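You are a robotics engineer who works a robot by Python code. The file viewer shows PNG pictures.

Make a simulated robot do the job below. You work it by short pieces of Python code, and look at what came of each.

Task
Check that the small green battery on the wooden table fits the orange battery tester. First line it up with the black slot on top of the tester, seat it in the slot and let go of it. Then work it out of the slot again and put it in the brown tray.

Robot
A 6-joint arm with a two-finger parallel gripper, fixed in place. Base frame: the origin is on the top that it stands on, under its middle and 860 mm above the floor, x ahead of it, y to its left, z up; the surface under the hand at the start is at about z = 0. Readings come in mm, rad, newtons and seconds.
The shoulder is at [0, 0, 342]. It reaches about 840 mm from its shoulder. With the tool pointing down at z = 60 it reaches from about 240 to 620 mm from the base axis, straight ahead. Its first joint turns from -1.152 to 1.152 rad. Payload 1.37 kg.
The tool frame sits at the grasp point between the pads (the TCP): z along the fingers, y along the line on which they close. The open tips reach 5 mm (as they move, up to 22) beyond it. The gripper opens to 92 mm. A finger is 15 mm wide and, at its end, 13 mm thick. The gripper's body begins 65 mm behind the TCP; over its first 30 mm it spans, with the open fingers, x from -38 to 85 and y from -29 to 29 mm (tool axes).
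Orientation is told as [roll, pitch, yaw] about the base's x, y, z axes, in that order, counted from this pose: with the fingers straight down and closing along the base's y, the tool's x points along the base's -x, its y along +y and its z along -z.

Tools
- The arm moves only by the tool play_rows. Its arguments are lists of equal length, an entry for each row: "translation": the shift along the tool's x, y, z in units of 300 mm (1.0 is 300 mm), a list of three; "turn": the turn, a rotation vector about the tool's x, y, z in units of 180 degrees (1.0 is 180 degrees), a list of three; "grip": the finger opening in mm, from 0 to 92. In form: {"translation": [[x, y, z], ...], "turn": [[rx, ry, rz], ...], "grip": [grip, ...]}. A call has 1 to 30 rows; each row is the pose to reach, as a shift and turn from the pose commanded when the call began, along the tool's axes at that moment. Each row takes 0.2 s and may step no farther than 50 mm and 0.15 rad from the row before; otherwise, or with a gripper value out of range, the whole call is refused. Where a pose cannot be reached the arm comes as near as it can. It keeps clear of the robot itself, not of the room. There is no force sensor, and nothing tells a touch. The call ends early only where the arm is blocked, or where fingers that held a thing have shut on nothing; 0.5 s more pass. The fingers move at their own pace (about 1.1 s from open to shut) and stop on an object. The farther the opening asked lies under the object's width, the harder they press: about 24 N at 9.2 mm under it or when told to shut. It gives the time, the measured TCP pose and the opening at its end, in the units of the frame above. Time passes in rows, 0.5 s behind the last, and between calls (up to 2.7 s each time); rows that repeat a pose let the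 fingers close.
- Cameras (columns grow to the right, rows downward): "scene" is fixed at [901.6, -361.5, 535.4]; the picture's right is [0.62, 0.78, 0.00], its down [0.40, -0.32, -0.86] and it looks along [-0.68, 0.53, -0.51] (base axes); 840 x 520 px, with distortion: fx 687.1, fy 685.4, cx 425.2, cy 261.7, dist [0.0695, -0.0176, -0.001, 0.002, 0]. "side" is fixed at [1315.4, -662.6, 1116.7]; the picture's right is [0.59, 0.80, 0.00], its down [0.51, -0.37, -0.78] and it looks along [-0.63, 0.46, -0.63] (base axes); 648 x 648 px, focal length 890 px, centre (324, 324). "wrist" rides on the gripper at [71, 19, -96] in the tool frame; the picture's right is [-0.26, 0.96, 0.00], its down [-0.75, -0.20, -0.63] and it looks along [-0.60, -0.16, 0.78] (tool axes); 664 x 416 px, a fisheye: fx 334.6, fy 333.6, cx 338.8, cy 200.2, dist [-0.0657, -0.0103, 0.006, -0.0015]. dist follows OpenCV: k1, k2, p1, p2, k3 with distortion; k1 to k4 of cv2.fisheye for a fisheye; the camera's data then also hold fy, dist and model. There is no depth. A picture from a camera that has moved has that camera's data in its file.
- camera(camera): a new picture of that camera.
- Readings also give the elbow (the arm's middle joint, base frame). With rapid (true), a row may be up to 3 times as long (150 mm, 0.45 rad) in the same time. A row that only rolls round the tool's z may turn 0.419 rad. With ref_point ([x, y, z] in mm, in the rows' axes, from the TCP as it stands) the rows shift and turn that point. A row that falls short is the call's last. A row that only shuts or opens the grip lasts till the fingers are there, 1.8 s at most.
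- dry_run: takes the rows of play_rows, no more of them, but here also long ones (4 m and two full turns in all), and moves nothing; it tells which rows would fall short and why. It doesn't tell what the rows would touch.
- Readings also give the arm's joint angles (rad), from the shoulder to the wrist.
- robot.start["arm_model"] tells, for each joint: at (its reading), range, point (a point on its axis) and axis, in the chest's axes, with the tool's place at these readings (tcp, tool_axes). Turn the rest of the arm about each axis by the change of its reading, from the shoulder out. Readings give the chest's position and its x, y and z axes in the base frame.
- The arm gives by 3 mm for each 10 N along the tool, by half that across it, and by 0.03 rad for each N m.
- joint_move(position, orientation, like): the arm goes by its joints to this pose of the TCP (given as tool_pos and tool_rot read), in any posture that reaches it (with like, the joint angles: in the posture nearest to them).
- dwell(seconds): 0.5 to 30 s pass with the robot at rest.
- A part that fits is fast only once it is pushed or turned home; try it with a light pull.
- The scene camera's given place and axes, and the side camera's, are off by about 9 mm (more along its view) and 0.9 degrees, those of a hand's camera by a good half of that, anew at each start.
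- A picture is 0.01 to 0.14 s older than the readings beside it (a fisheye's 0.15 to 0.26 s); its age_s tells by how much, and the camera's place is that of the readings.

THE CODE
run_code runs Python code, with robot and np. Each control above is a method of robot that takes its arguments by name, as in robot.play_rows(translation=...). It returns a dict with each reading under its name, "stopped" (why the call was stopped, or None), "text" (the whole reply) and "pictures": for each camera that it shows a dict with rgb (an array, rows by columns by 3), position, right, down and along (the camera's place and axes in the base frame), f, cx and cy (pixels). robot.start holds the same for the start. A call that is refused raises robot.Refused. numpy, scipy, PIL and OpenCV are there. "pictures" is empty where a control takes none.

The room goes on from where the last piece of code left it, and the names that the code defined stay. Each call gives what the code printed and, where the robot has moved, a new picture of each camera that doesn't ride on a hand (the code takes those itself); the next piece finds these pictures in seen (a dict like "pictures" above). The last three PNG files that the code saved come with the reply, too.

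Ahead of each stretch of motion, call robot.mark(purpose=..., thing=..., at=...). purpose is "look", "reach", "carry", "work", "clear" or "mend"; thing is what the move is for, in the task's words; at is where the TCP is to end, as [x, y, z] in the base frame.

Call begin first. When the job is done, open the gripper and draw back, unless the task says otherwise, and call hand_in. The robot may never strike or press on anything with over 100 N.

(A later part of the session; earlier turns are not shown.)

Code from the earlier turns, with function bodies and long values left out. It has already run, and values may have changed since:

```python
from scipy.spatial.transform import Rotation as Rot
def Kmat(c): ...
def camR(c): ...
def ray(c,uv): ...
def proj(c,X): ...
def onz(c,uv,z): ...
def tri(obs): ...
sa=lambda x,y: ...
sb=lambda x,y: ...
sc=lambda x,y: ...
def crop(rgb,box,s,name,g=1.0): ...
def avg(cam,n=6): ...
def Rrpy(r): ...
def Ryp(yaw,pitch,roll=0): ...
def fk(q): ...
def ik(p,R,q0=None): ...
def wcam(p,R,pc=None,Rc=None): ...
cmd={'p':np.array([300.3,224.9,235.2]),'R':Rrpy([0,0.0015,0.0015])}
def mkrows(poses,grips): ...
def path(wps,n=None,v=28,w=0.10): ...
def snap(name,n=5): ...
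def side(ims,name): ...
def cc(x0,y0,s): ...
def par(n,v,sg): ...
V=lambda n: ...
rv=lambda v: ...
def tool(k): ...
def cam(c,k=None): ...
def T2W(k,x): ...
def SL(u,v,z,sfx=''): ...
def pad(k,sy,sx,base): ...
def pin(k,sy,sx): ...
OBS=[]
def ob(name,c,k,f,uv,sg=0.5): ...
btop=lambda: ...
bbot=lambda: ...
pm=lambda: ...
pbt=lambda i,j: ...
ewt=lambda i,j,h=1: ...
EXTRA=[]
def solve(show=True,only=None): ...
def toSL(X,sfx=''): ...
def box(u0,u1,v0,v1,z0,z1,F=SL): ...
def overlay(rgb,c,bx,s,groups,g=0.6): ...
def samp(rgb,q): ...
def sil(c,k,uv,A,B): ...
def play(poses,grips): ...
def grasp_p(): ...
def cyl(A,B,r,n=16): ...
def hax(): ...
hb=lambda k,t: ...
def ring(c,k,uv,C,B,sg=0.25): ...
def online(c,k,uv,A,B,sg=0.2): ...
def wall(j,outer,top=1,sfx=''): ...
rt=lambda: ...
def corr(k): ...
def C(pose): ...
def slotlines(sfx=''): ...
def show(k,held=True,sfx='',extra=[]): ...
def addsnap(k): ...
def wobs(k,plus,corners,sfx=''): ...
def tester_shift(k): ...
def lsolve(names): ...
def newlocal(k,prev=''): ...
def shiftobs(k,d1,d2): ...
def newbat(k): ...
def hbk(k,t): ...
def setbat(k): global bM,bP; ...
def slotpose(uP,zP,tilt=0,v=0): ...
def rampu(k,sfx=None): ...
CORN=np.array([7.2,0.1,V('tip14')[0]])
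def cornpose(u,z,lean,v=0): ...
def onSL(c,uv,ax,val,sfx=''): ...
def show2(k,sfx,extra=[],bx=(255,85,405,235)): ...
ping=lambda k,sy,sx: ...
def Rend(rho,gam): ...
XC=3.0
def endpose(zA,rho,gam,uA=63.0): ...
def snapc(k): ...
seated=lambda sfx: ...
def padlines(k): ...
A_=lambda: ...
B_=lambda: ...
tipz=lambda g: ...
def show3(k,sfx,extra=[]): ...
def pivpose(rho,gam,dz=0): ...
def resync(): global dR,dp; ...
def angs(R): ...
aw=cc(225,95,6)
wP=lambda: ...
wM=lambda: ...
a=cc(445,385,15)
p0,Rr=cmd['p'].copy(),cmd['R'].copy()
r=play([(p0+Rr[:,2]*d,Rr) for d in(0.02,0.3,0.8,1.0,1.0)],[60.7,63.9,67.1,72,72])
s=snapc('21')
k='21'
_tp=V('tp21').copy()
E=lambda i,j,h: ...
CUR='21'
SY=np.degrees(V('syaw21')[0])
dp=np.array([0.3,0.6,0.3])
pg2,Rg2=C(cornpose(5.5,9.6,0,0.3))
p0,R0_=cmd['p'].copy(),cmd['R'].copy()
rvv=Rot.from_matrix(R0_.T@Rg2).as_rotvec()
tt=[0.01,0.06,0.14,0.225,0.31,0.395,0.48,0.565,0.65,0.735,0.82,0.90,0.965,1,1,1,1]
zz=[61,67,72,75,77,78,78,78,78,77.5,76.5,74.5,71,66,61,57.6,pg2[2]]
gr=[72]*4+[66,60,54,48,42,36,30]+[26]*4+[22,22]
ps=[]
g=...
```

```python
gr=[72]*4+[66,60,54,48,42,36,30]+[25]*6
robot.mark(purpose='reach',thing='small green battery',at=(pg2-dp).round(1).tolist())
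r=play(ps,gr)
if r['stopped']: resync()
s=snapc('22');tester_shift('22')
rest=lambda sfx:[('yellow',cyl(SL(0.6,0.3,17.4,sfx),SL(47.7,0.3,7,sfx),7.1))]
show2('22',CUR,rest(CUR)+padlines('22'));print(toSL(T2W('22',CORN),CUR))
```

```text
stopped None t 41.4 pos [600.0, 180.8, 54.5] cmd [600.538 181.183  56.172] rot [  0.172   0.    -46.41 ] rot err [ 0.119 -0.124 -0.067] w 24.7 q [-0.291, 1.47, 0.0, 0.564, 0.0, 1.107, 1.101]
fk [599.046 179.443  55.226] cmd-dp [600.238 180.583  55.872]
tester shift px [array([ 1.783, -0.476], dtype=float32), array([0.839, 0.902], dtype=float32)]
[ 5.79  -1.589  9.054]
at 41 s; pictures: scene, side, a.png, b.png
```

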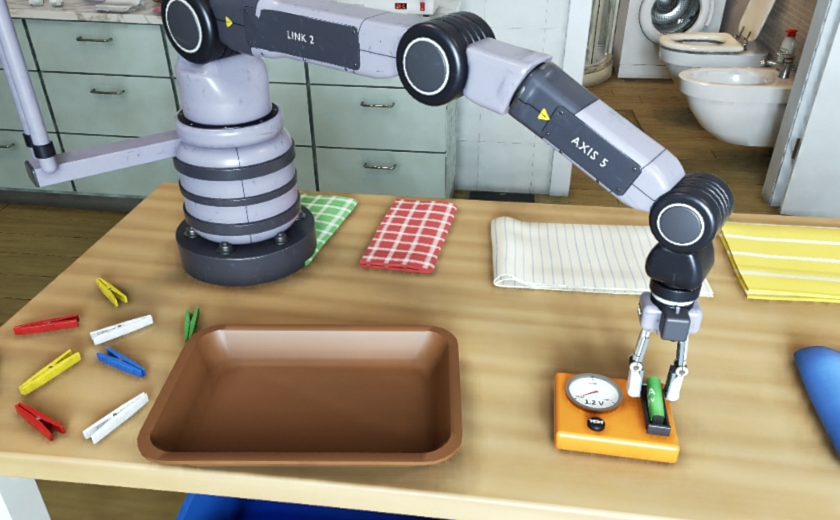

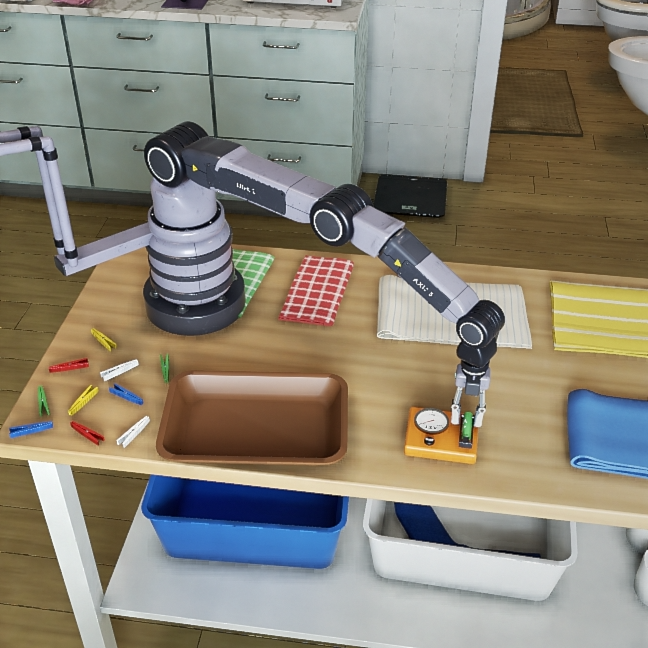

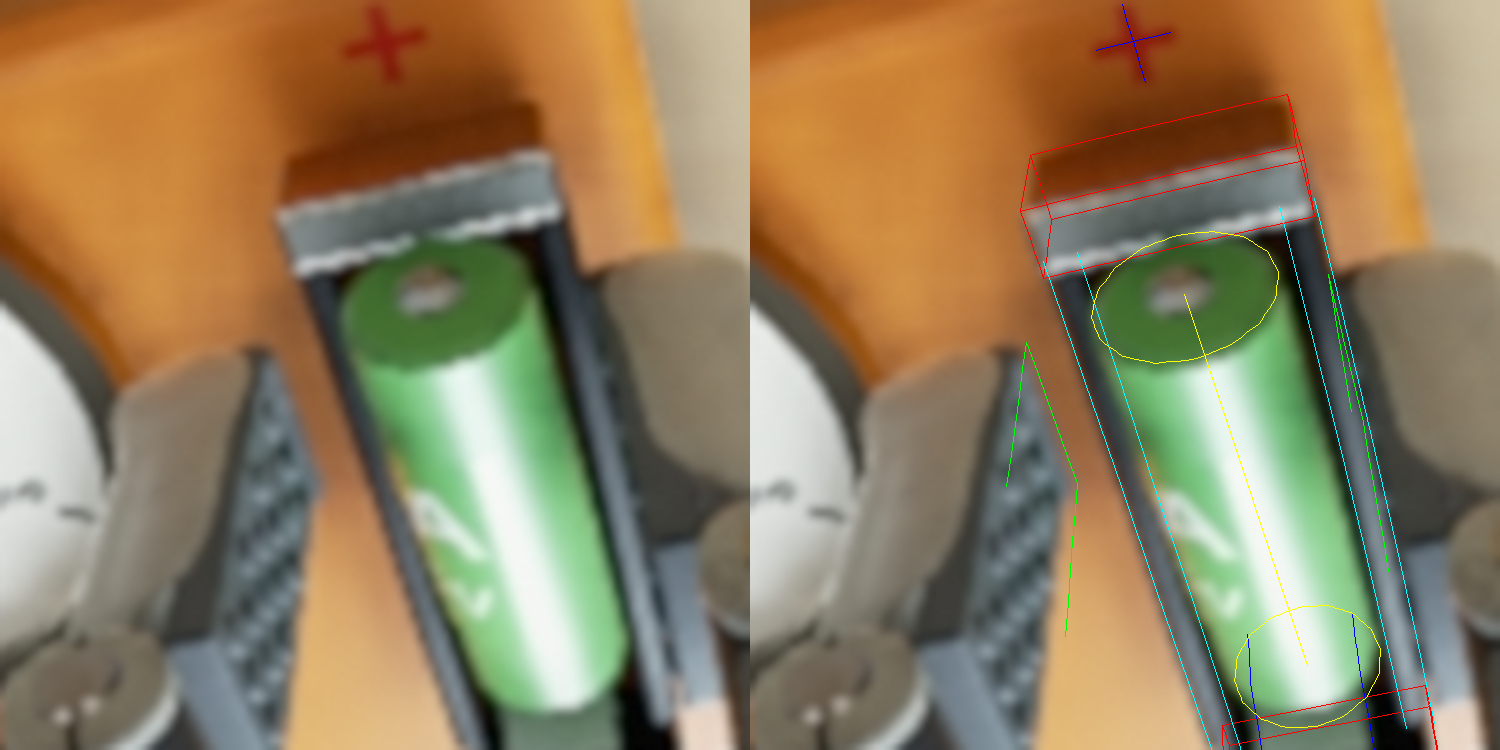

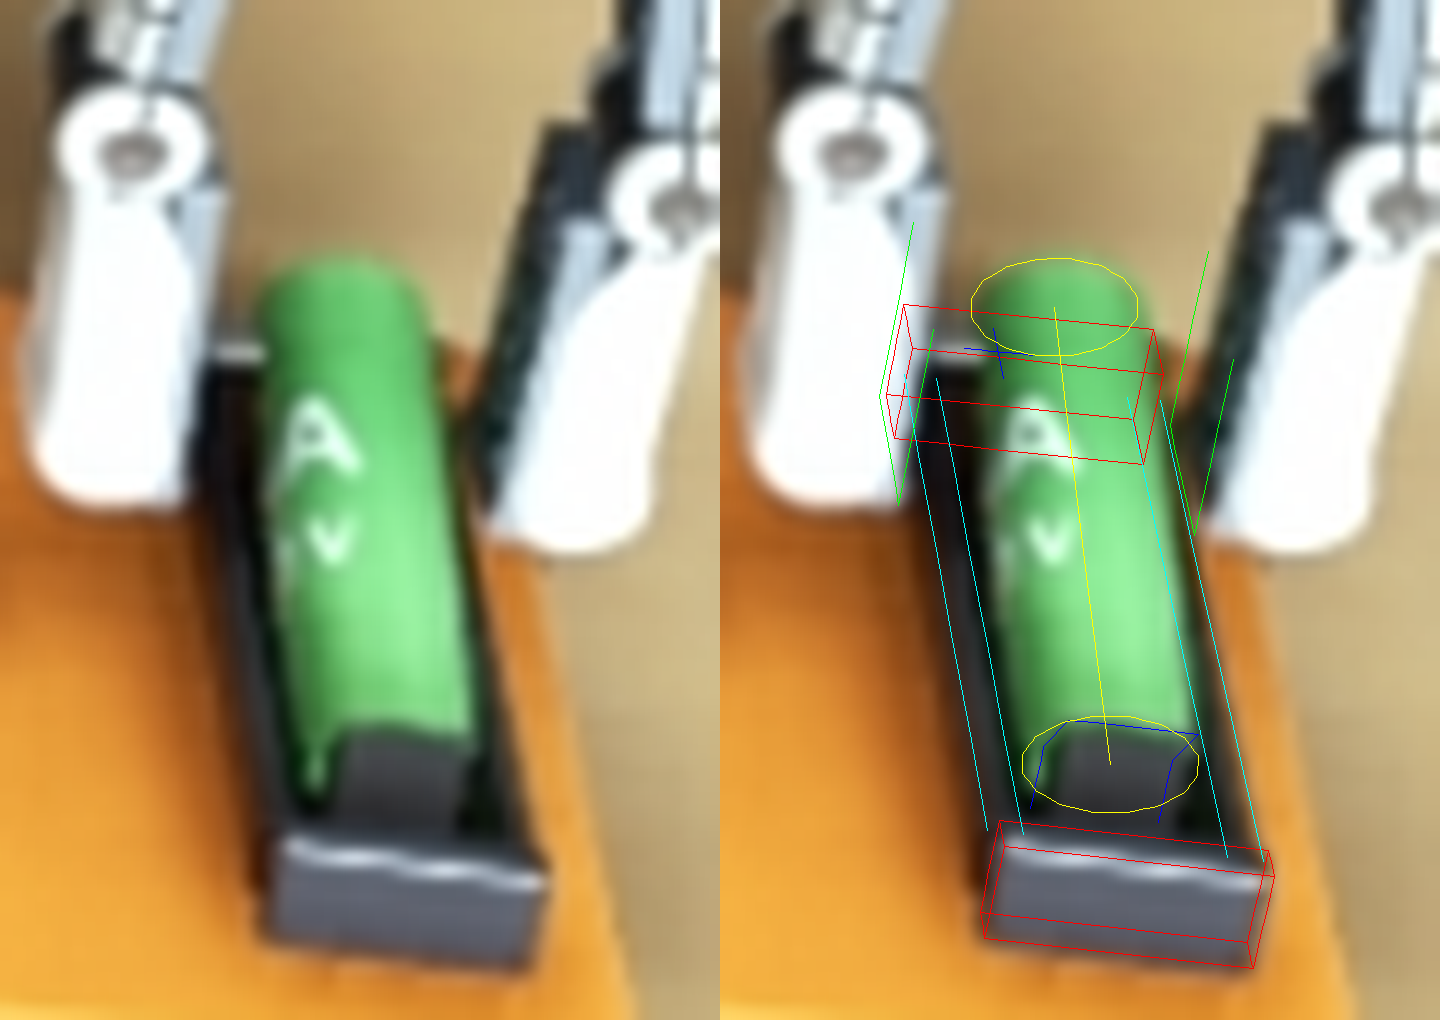

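```python
eu=SL(1,0,0,CUR)-SL(0,0,0,CUR);ev=SL(0,1,0,CUR)-SL(0,0,0,CUR);ez=np.array([0,0,1.])
p0,Rr=cmd['p'].copy(),cmd['R'].copy();p1=p0+2.0*ev+0.7*ez
r=play([(p0+0.7*(p1-p0),Rr),(p1,Rr),(p1,Rr)],[25,21,0])
if not r['stopped'] and 11<r['gripper_width']<16:
    robot.mark(purpose='work',thing='small green battery out of the slot',at=(p1-3*eu+26*ez).round(1).tolist())
    r=play([(p1-a*eu+b*ez,Rr) for a,b in((0.8,2),(2,7),(2.8,16),(3,26))],0)
if r['stopped']: resync()
s=snapc('23');tester_shift('23')
side([crop(s['W']['rgb'],(255,70,405,250),5,None,0.8),crop(s['S']['rgb'],(620,335,695,445),8,None,1.0)],'a.png')
CS=cam('S')
print([onz(CS,u,35)[:2] for u in [(459,345),(462,440),(440,325),(205,324),(140,445),(430,465)]])
print([onz(CS,u,3)[:2] for u in [(220,367),(430,370),(330,410)]])
```

```text
stopped None t 42.8 pos [601.8, 183.2, 56.4] cmd [601.985 182.563  56.872] rot [  0.172   0.    -46.41 ] rot err [ 0.119 -0.124 -0.067] w 14.7 q [-0.295, 1.489, 0.0, 0.515, 0.002, 1.134, 1.105]
stopped None t 44.0 pos [599.8, 184.8, 82.5] cmd [599.914 184.734  82.872] rot [  0.172   0.    -46.41 ] rot err [ 0.119 -0.124 -0.067] w 14.7 q [-0.3, 1.414, 0.0, 0.595, 0.002, 1.131, 1.11]
fk [598.914 185.662  82.018] cmd-dp [599.614 184.134  82.572]
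tester shift px [array([ 3.344, -0.135], dtype=float32), array([2.763, 0.983], dtype=float32)]
[array([412.218,  71.571]), array([529.471, -23.924]), array([367.621,  78.922]), array([ 189.241, -145.953]), array([ 341.623, -273.119]), array([535.288, -68.401])]
[array([ 238.154, -153.015]), array([396.774,  40.541]), array([382.518, -88.295])]
at 44 s; pictures: scene, side, a.png
```

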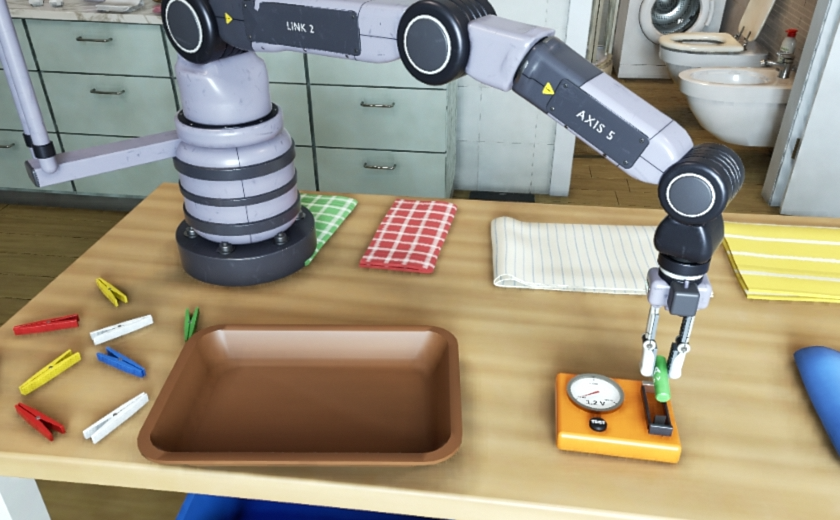

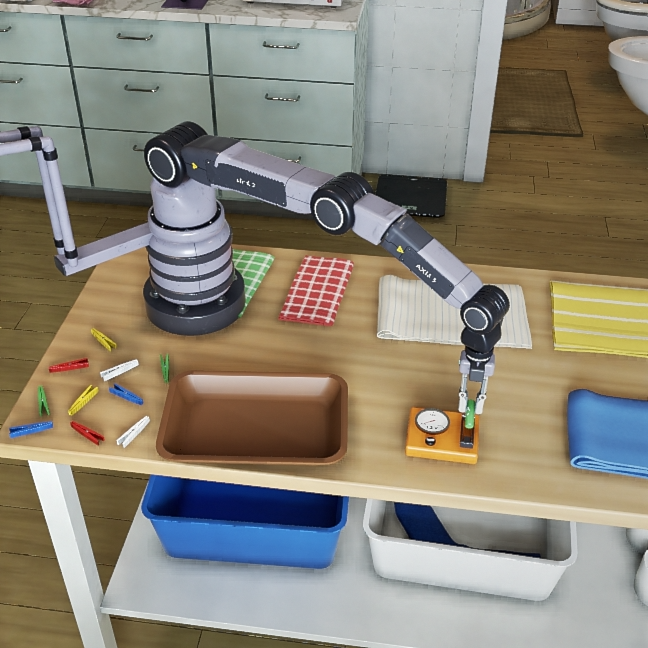

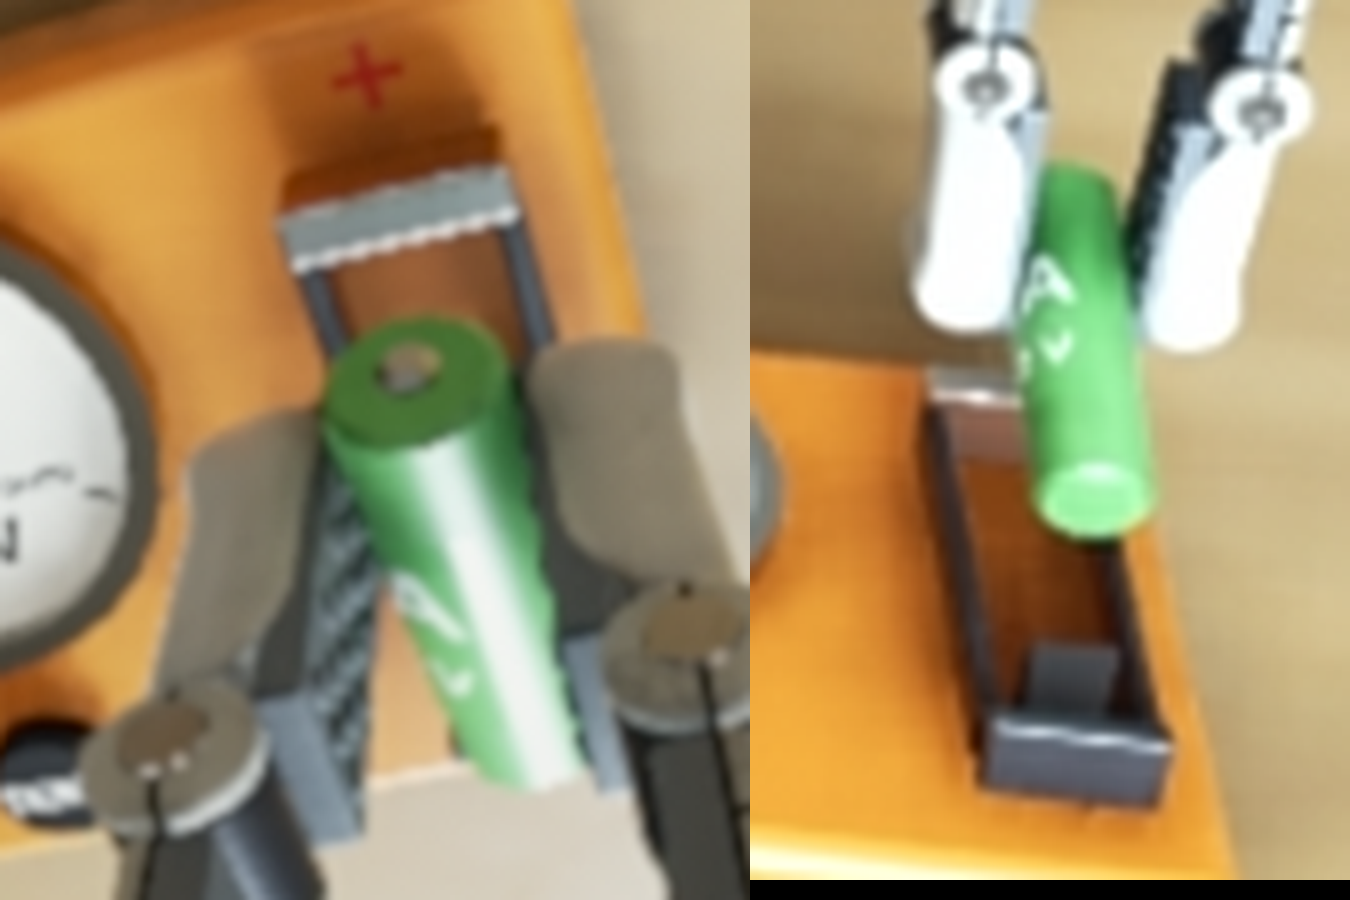

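```python
bP=np.array([13.7,0,13.6]);bM=np.array([-34.7,0,24.3])
Rt=Ryp(SY,-12.3);pt=np.array([392,-72,9.8])-Rt@((bP+bM)/2)+[0,0,0.6]
robot.mark(purpose='carry',thing='small green battery to the brown tray',at=pt.round(1).tolist())
ps=path([((520,95,92),Ryp(SY,-5)),((410,-28,78),Ryp(SY,-11)),(pt+[3,3,20],Rt),(pt,Rt)],v=27)
for p_,R_ in ps: print(p_,p_+R_@bM)
r=play(ps,0)
if r['stopped']: resync()
s=snapc('24')
uv=proj(cam('S'),[392,-72,10])[0].astype(int)
side([crop(s['W']['rgb'],(255,70,405,250),5,None,0.8),crop(s['S']['rgb'],(uv[0]-45,uv[1]-65,uv[0]+45,uv[1]+40),8,None,0.8)],'a.png')
```

```text
[593.944 178.018  84.123] [618.013 152.794  60.061]
[585.441 168.458  85.76 ] [609.67  143.066  62.037]
[574.721 156.409  87.576] [599.146 130.812  64.278]
[562.1   142.231  89.338] [586.748 116.401  66.537]
[547.893 126.282  90.81 ] [572.781 100.2    68.564]
[532.415 108.918  91.76 ] [557.552  82.575  70.108]
[515.958  90.48   91.982] [541.344  63.876  70.95 ]
[498.354  70.96   91.5  ] [523.99   44.093  71.115]
[480.027  50.793  90.325] [505.909  23.669  70.602]
[461.743  30.67   88.448] [487.856   3.303  69.377]
[444.262  11.277  85.911] [470.587 -16.312  67.461]
[428.266  -6.76   82.807] [454.777 -34.544  64.924]
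[414.286 -22.928  79.281] [440.955 -50.877  61.895]
[401.991 -37.819  73.144] [428.8   -65.915  56.217]
[391.454 -51.079  60.604] [418.384 -79.302  44.086]
[385.443 -58.326  47.776] [412.421 -86.599  31.425]
[383.03  -60.868  36.211] [410.009 -89.142  19.861]
[382.131 -61.657  26.678] [409.11  -89.931  10.328]
Traceback (most recent call last):
  File "code49", line 7, in <module>
    r=play(ps,0)
  File "code13", line 7, in play
    if 'every row is in reach' not in t: raise RuntimeError(t)
                                         ^^^^^^^^^^^^^^^^^^^^^
RuntimeError: would fall short: row 18 (row 18: joint 6 at its end (1 is at the shoulder); short by 10.0 mm and 0.0 rad; another posture of the arm reaches the last pose)
at 44 s; pictures: scene, side
```

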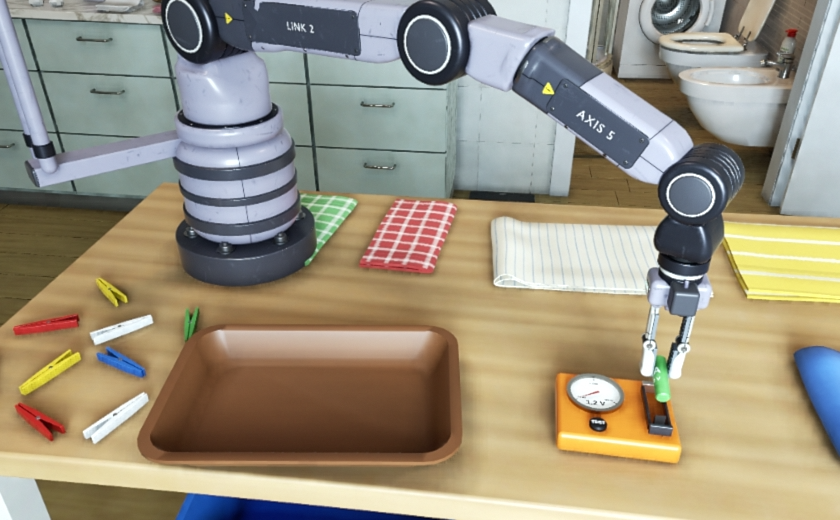

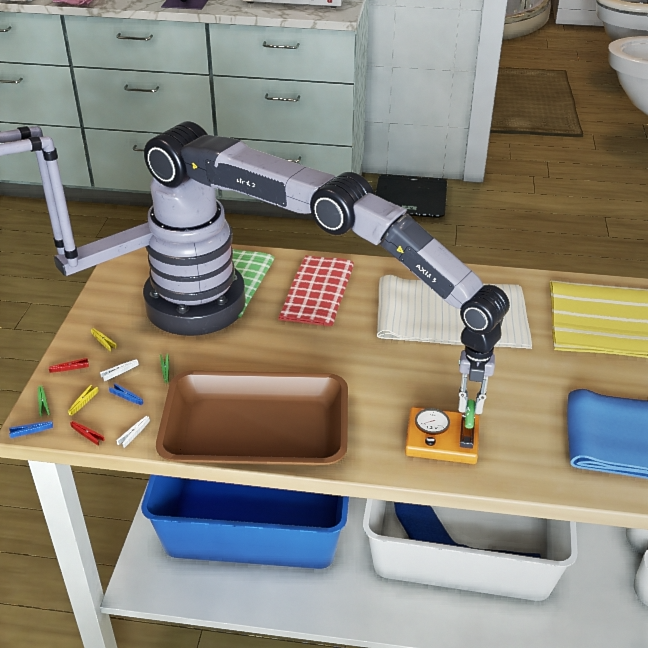

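```python
for c_ in([392,-72],[425,-62],[440,-55]):
    for yaw in(SY,-60,-75):
        Rt=Ryp(yaw,-12.3);pt=np.array(c_+[9.8])-Rt@((bP+bM)/2)+[0,0,0.6]
        print(c_,yaw,ik(pt,Rt,s['q'])[0])
print(proj(cam('S'),[[425,-62,3],[440,-55,3]]),proj(cam('D'),[[425,-62,3],[440,-55,3]]))
```

```text
[392, -72] -46.34265012244472 [ 0.09   1.038  0.     2.102  0.723 -0.214 -0.004]
[392, -72] -60 [ 0.065  1.042  0.     2.065 -2.014  0.197  2.993]
[392, -72] -75 [ 0.048  1.048  0.     2.015 -1.514  0.205  2.766]
[425, -62] -46.34265012244472 [ 0.056  1.053  0.     1.98  -1.894  0.154  2.638]
[425, -62] -60 [ 0.035  1.06   0.     1.94  -1.426  0.184  2.425]
[425, -62] -75 [ 0.02   1.07   0.     1.887 -1.035  0.24   2.305]
[440, -55] -46.34265012244472 [ 0.037  1.063  0.     1.922 -1.561  0.149  2.321]
[440, -55] -60 [ 0.017  1.071  0.     1.881 -1.172  0.2    2.185]
[440, -55] -75 [ 0.003  1.083  0.     1.825 -0.875  0.271  2.156]
[[371.462 421.183]
 [384.747 426.203]] [[291.416 437.148]
 [299.815 440.451]]
at 44 s; pictures: none, as the robot has not moved
```

```python
Rt=Ryp(-58,-7);GP=np.array([0,0,16.6]);pt=np.array([427,-48,11.6])-Rt@GP+[0,0,0.6]
robot.mark(purpose='carry',thing='small green battery to the brown tray',at=pt.round(1).tolist())
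ps=path([((530,95,93),Ryp(-51,-3)),((447,-20,82),Ryp(-56.5,-6.2)),(pt+[2,3,22],Rt),(pt,Rt)],v=25)
q=s['q']
for p_,R_ in ps: q=ik(p_,R_,q)[0];print(p_,p_+R_@bM,q[4:])
r=play(ps,0)
if r['stopped']: resync()
s=snapc('24')
uv=proj(cam('S'),[433,-58,10])[0].astype(int)
side([crop(s['W']['rgb'],(255,70,405,250),5,None,0.8),crop(s['S']['rgb'],(uv[0]-45,uv[1]-65,uv[0]+45,uv[1]+40),8,None,0.8)],'a.png')
```

```text
[594.839 178.421  84.16 ] [618.71  153.105  59.997] [-0.004  1.084  1.109]
[587.635 169.413  85.868] [611.384 143.798  61.9  ] [-0.01   1.016  1.112]
[578.595 158.025  87.795] [602.183 132.038  64.071] [-0.018  0.946  1.116]
[568.015 144.572  89.717] [591.406 118.155  66.275] [-0.029  0.875  1.121]
[556.19  129.369  91.388] [579.35  102.476  68.259] [-0.041  0.805  1.127]
[543.415 112.73   92.561] [566.313  85.332  69.766] [-0.057  0.736  1.134]
[529.982  94.975  93.   ] [552.589  67.056  70.55 ] [-0.075  0.669  1.142]
[515.9    75.811  92.733] [538.191  47.362  70.634] [-0.096  0.602  1.151]
[501.354  55.415  91.891] [523.305  26.435  70.146] [-0.122  0.537  1.161]
[486.915  34.908  90.442] [508.513   5.409  69.044] [-0.154  0.475  1.174]
[473.147  15.418  88.398] [494.39  -14.574  67.332] [-0.191  0.417  1.192]
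[460.552  -2.056  85.818] [481.447 -32.505  65.061] [-0.234  0.366  1.217]
[449.519 -16.764  82.813] [470.087 -47.623  62.336] [-0.284  0.322  1.251]
[439.484 -29.239  75.715] [459.705 -60.508  55.519] [-0.353  0.275  1.309]
[431.197 -39.151  61.475] [451.106 -70.774  41.518] [-0.456  0.226  1.405]
[427.573 -43.804  48.433] [447.393 -75.523  28.543] [-0.538  0.195  1.481]
[426.27  -45.759  37.26 ] [446.09  -77.478  17.37 ] [-0.599  0.177  1.538]
[425.928 -46.284  28.676] [445.748 -78.004   8.786] [-0.646  0.165  1.585]
stopped None t 48.2 pos [426.5, -47.1, 29.3] cmd [425.928 -46.284  28.676] rot [  0.057  -7.219 -58.213] rot err [-0.156 -0.164 -0.205] w 14.7 q [0.063, 1.052, 0.0, 1.885, -0.668, 0.164, 1.609]
fk [425.857 -46.481  31.271] cmd-dp [425.628 -46.884  28.376]
at 48 s; pictures: scene, side, a.png
```

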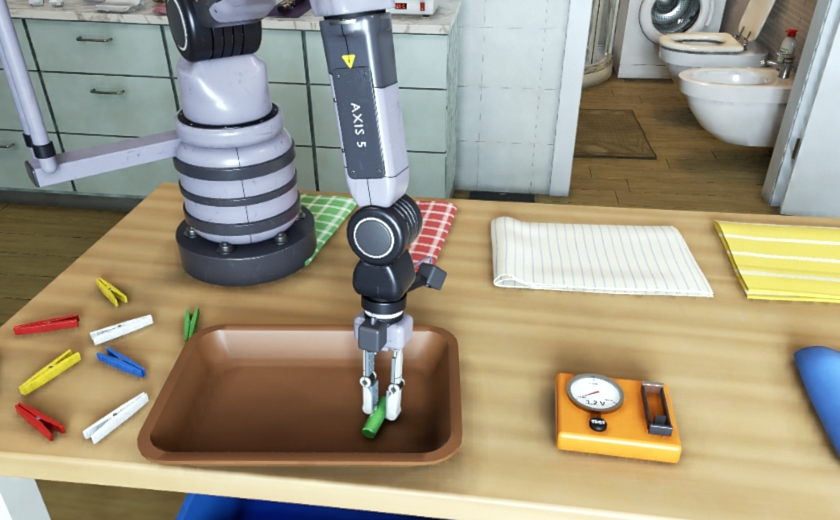

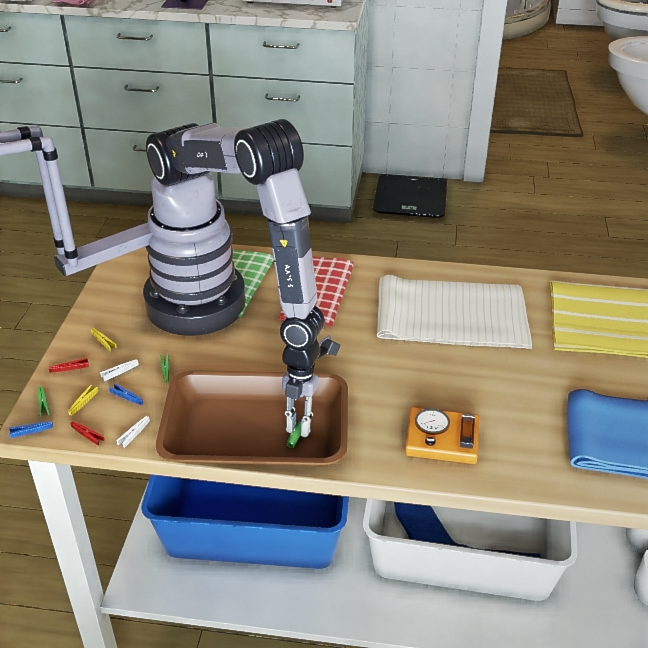

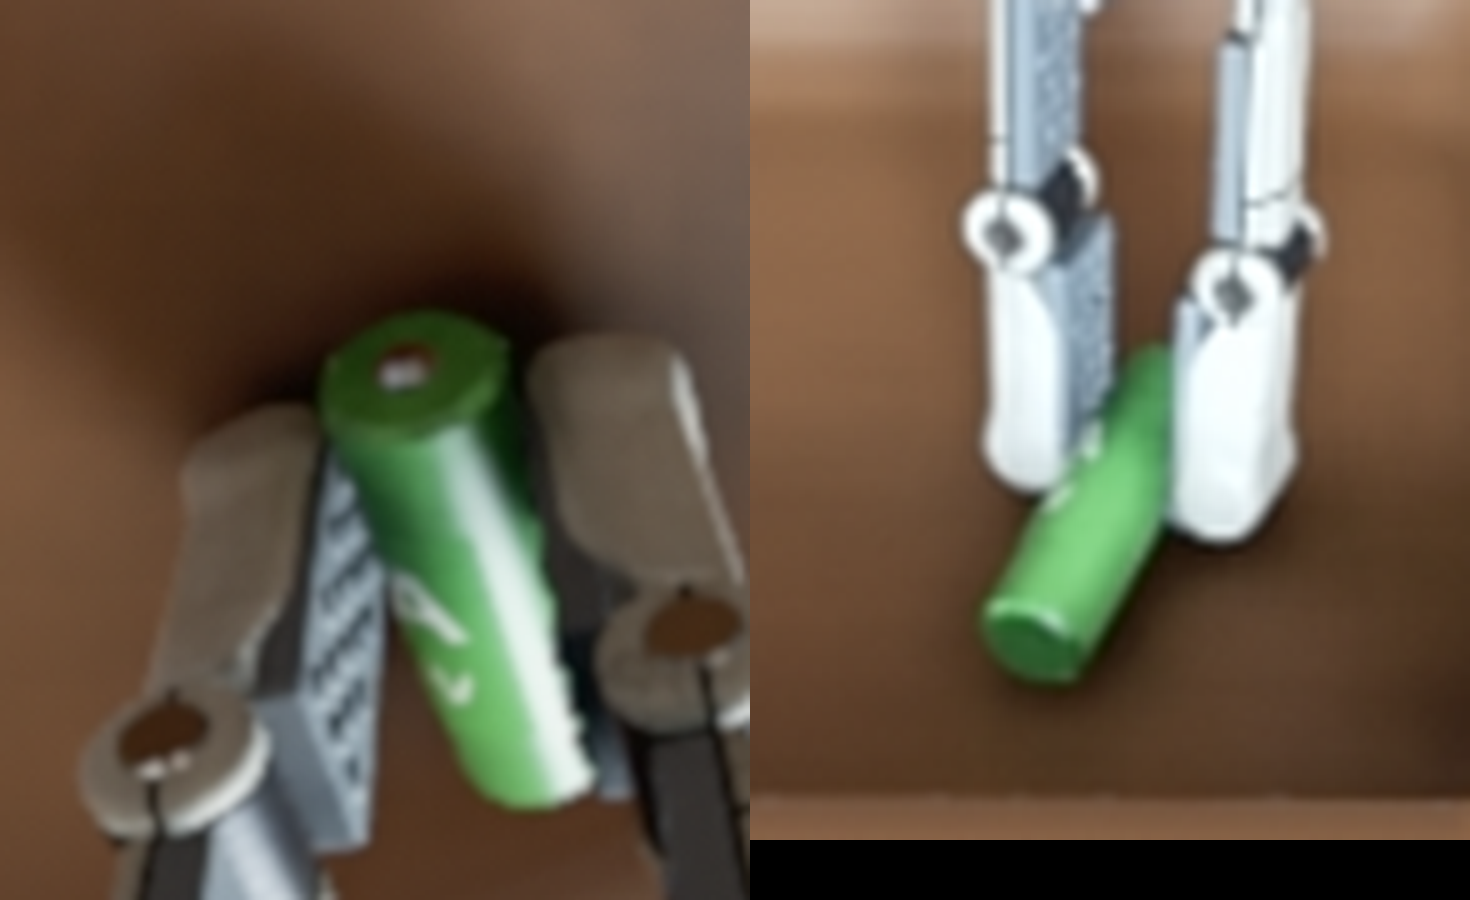

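```python
p0,Rr=cmd['p'].copy(),cmd['R'].copy();pu=p0+[-4,7,135]
robot.mark(purpose='clear',thing='small green battery',at=pu.round(1).tolist())
ps=[(p0+[0,0,0.4],Rr),(p0+[0,0,0.8],Rr),(p0+[0,0,1.2],Rr),(p0+[0,0,2],Rr)]+path([(pu,Ryp(-58,0))],n=8)
r=play(ps,[17,24,34,45,60,76]+[92]*6)
s=snapc('25');tester_shift('25')
crop(s['W']['rgb'],(0,0,664,416),2,'a.png',0.8)
```

```text
stopped None t 51.7 pos [421.5, -38.5, 164.1] cmd [421.928 -39.284 163.676] rot [ -0.057  -0.115 -58.041] rot err [-0.128 -0.012 -0.041] w 92.0 q [0.091, 0.726, 0.0, 1.911, -0.007, 0.503, 0.93]
fk [422.046 -39.148 164.05 ] cmd-dp [421.628 -39.884 163.376]
tester shift px [array([ 3.374, -0.079], dtype=float32), array([2.778, 0.995], dtype=float32)]
at 52 s; pictures: scene, side, a.png
```

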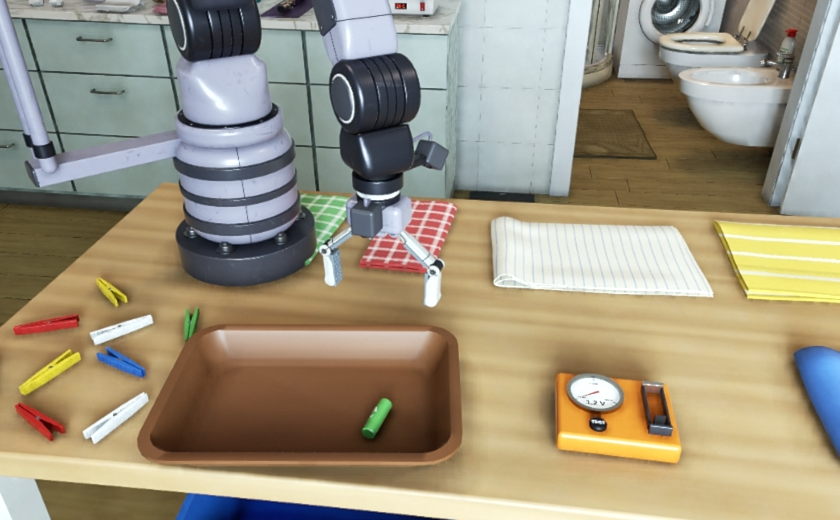

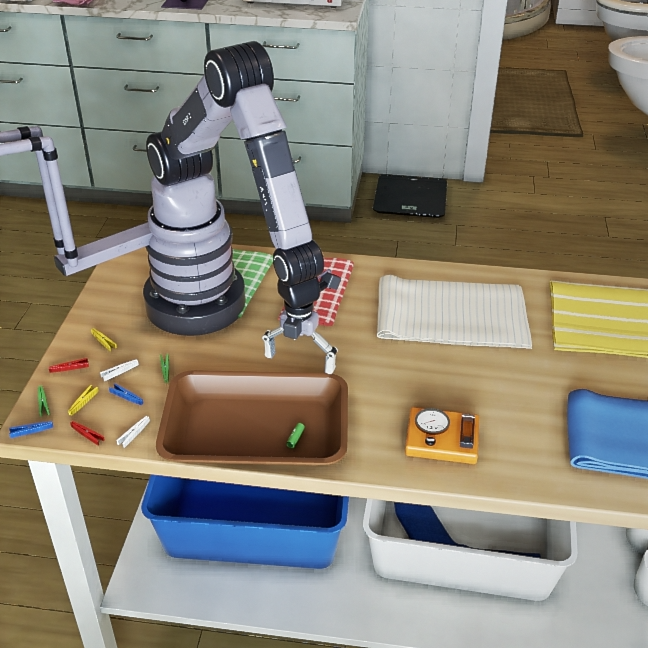

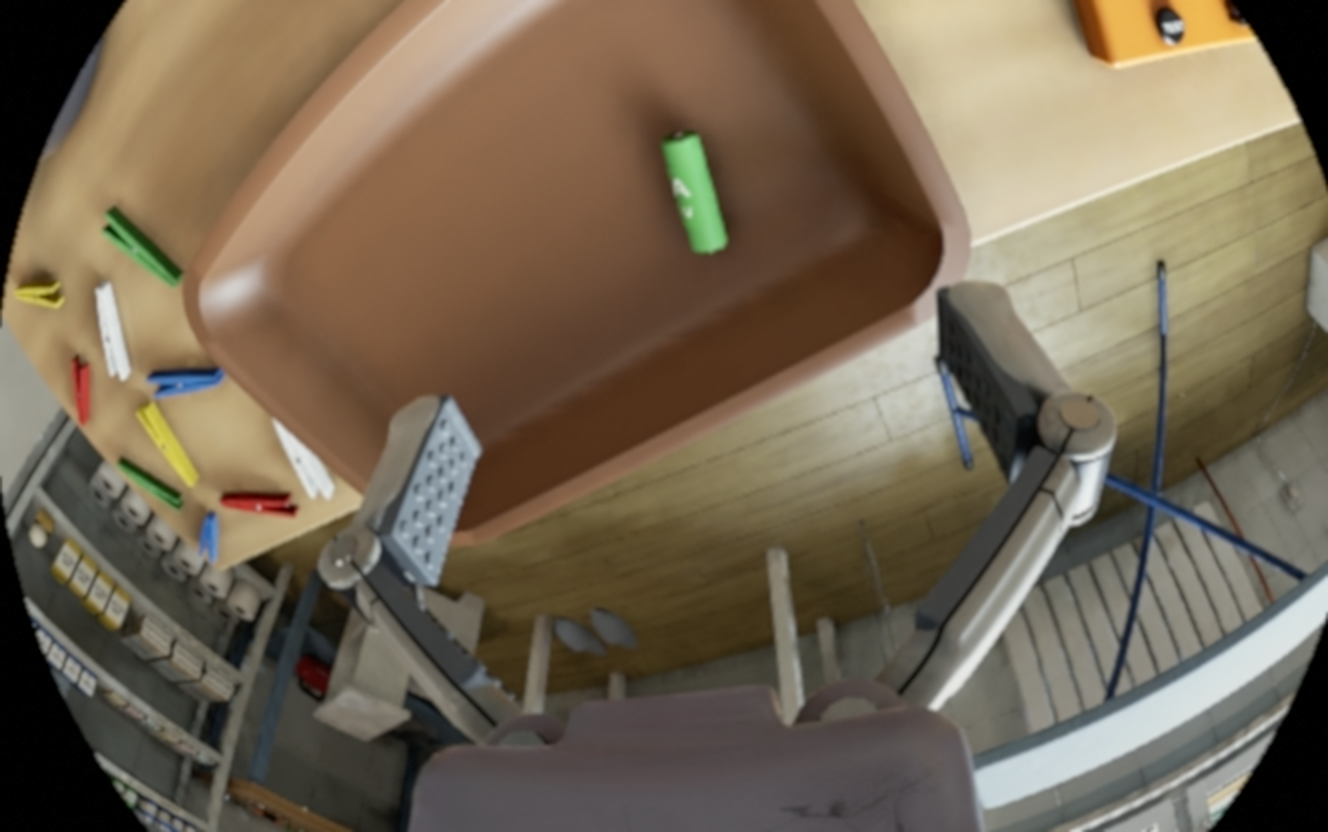

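Request:
hand_in()

```text
Handed in.
```

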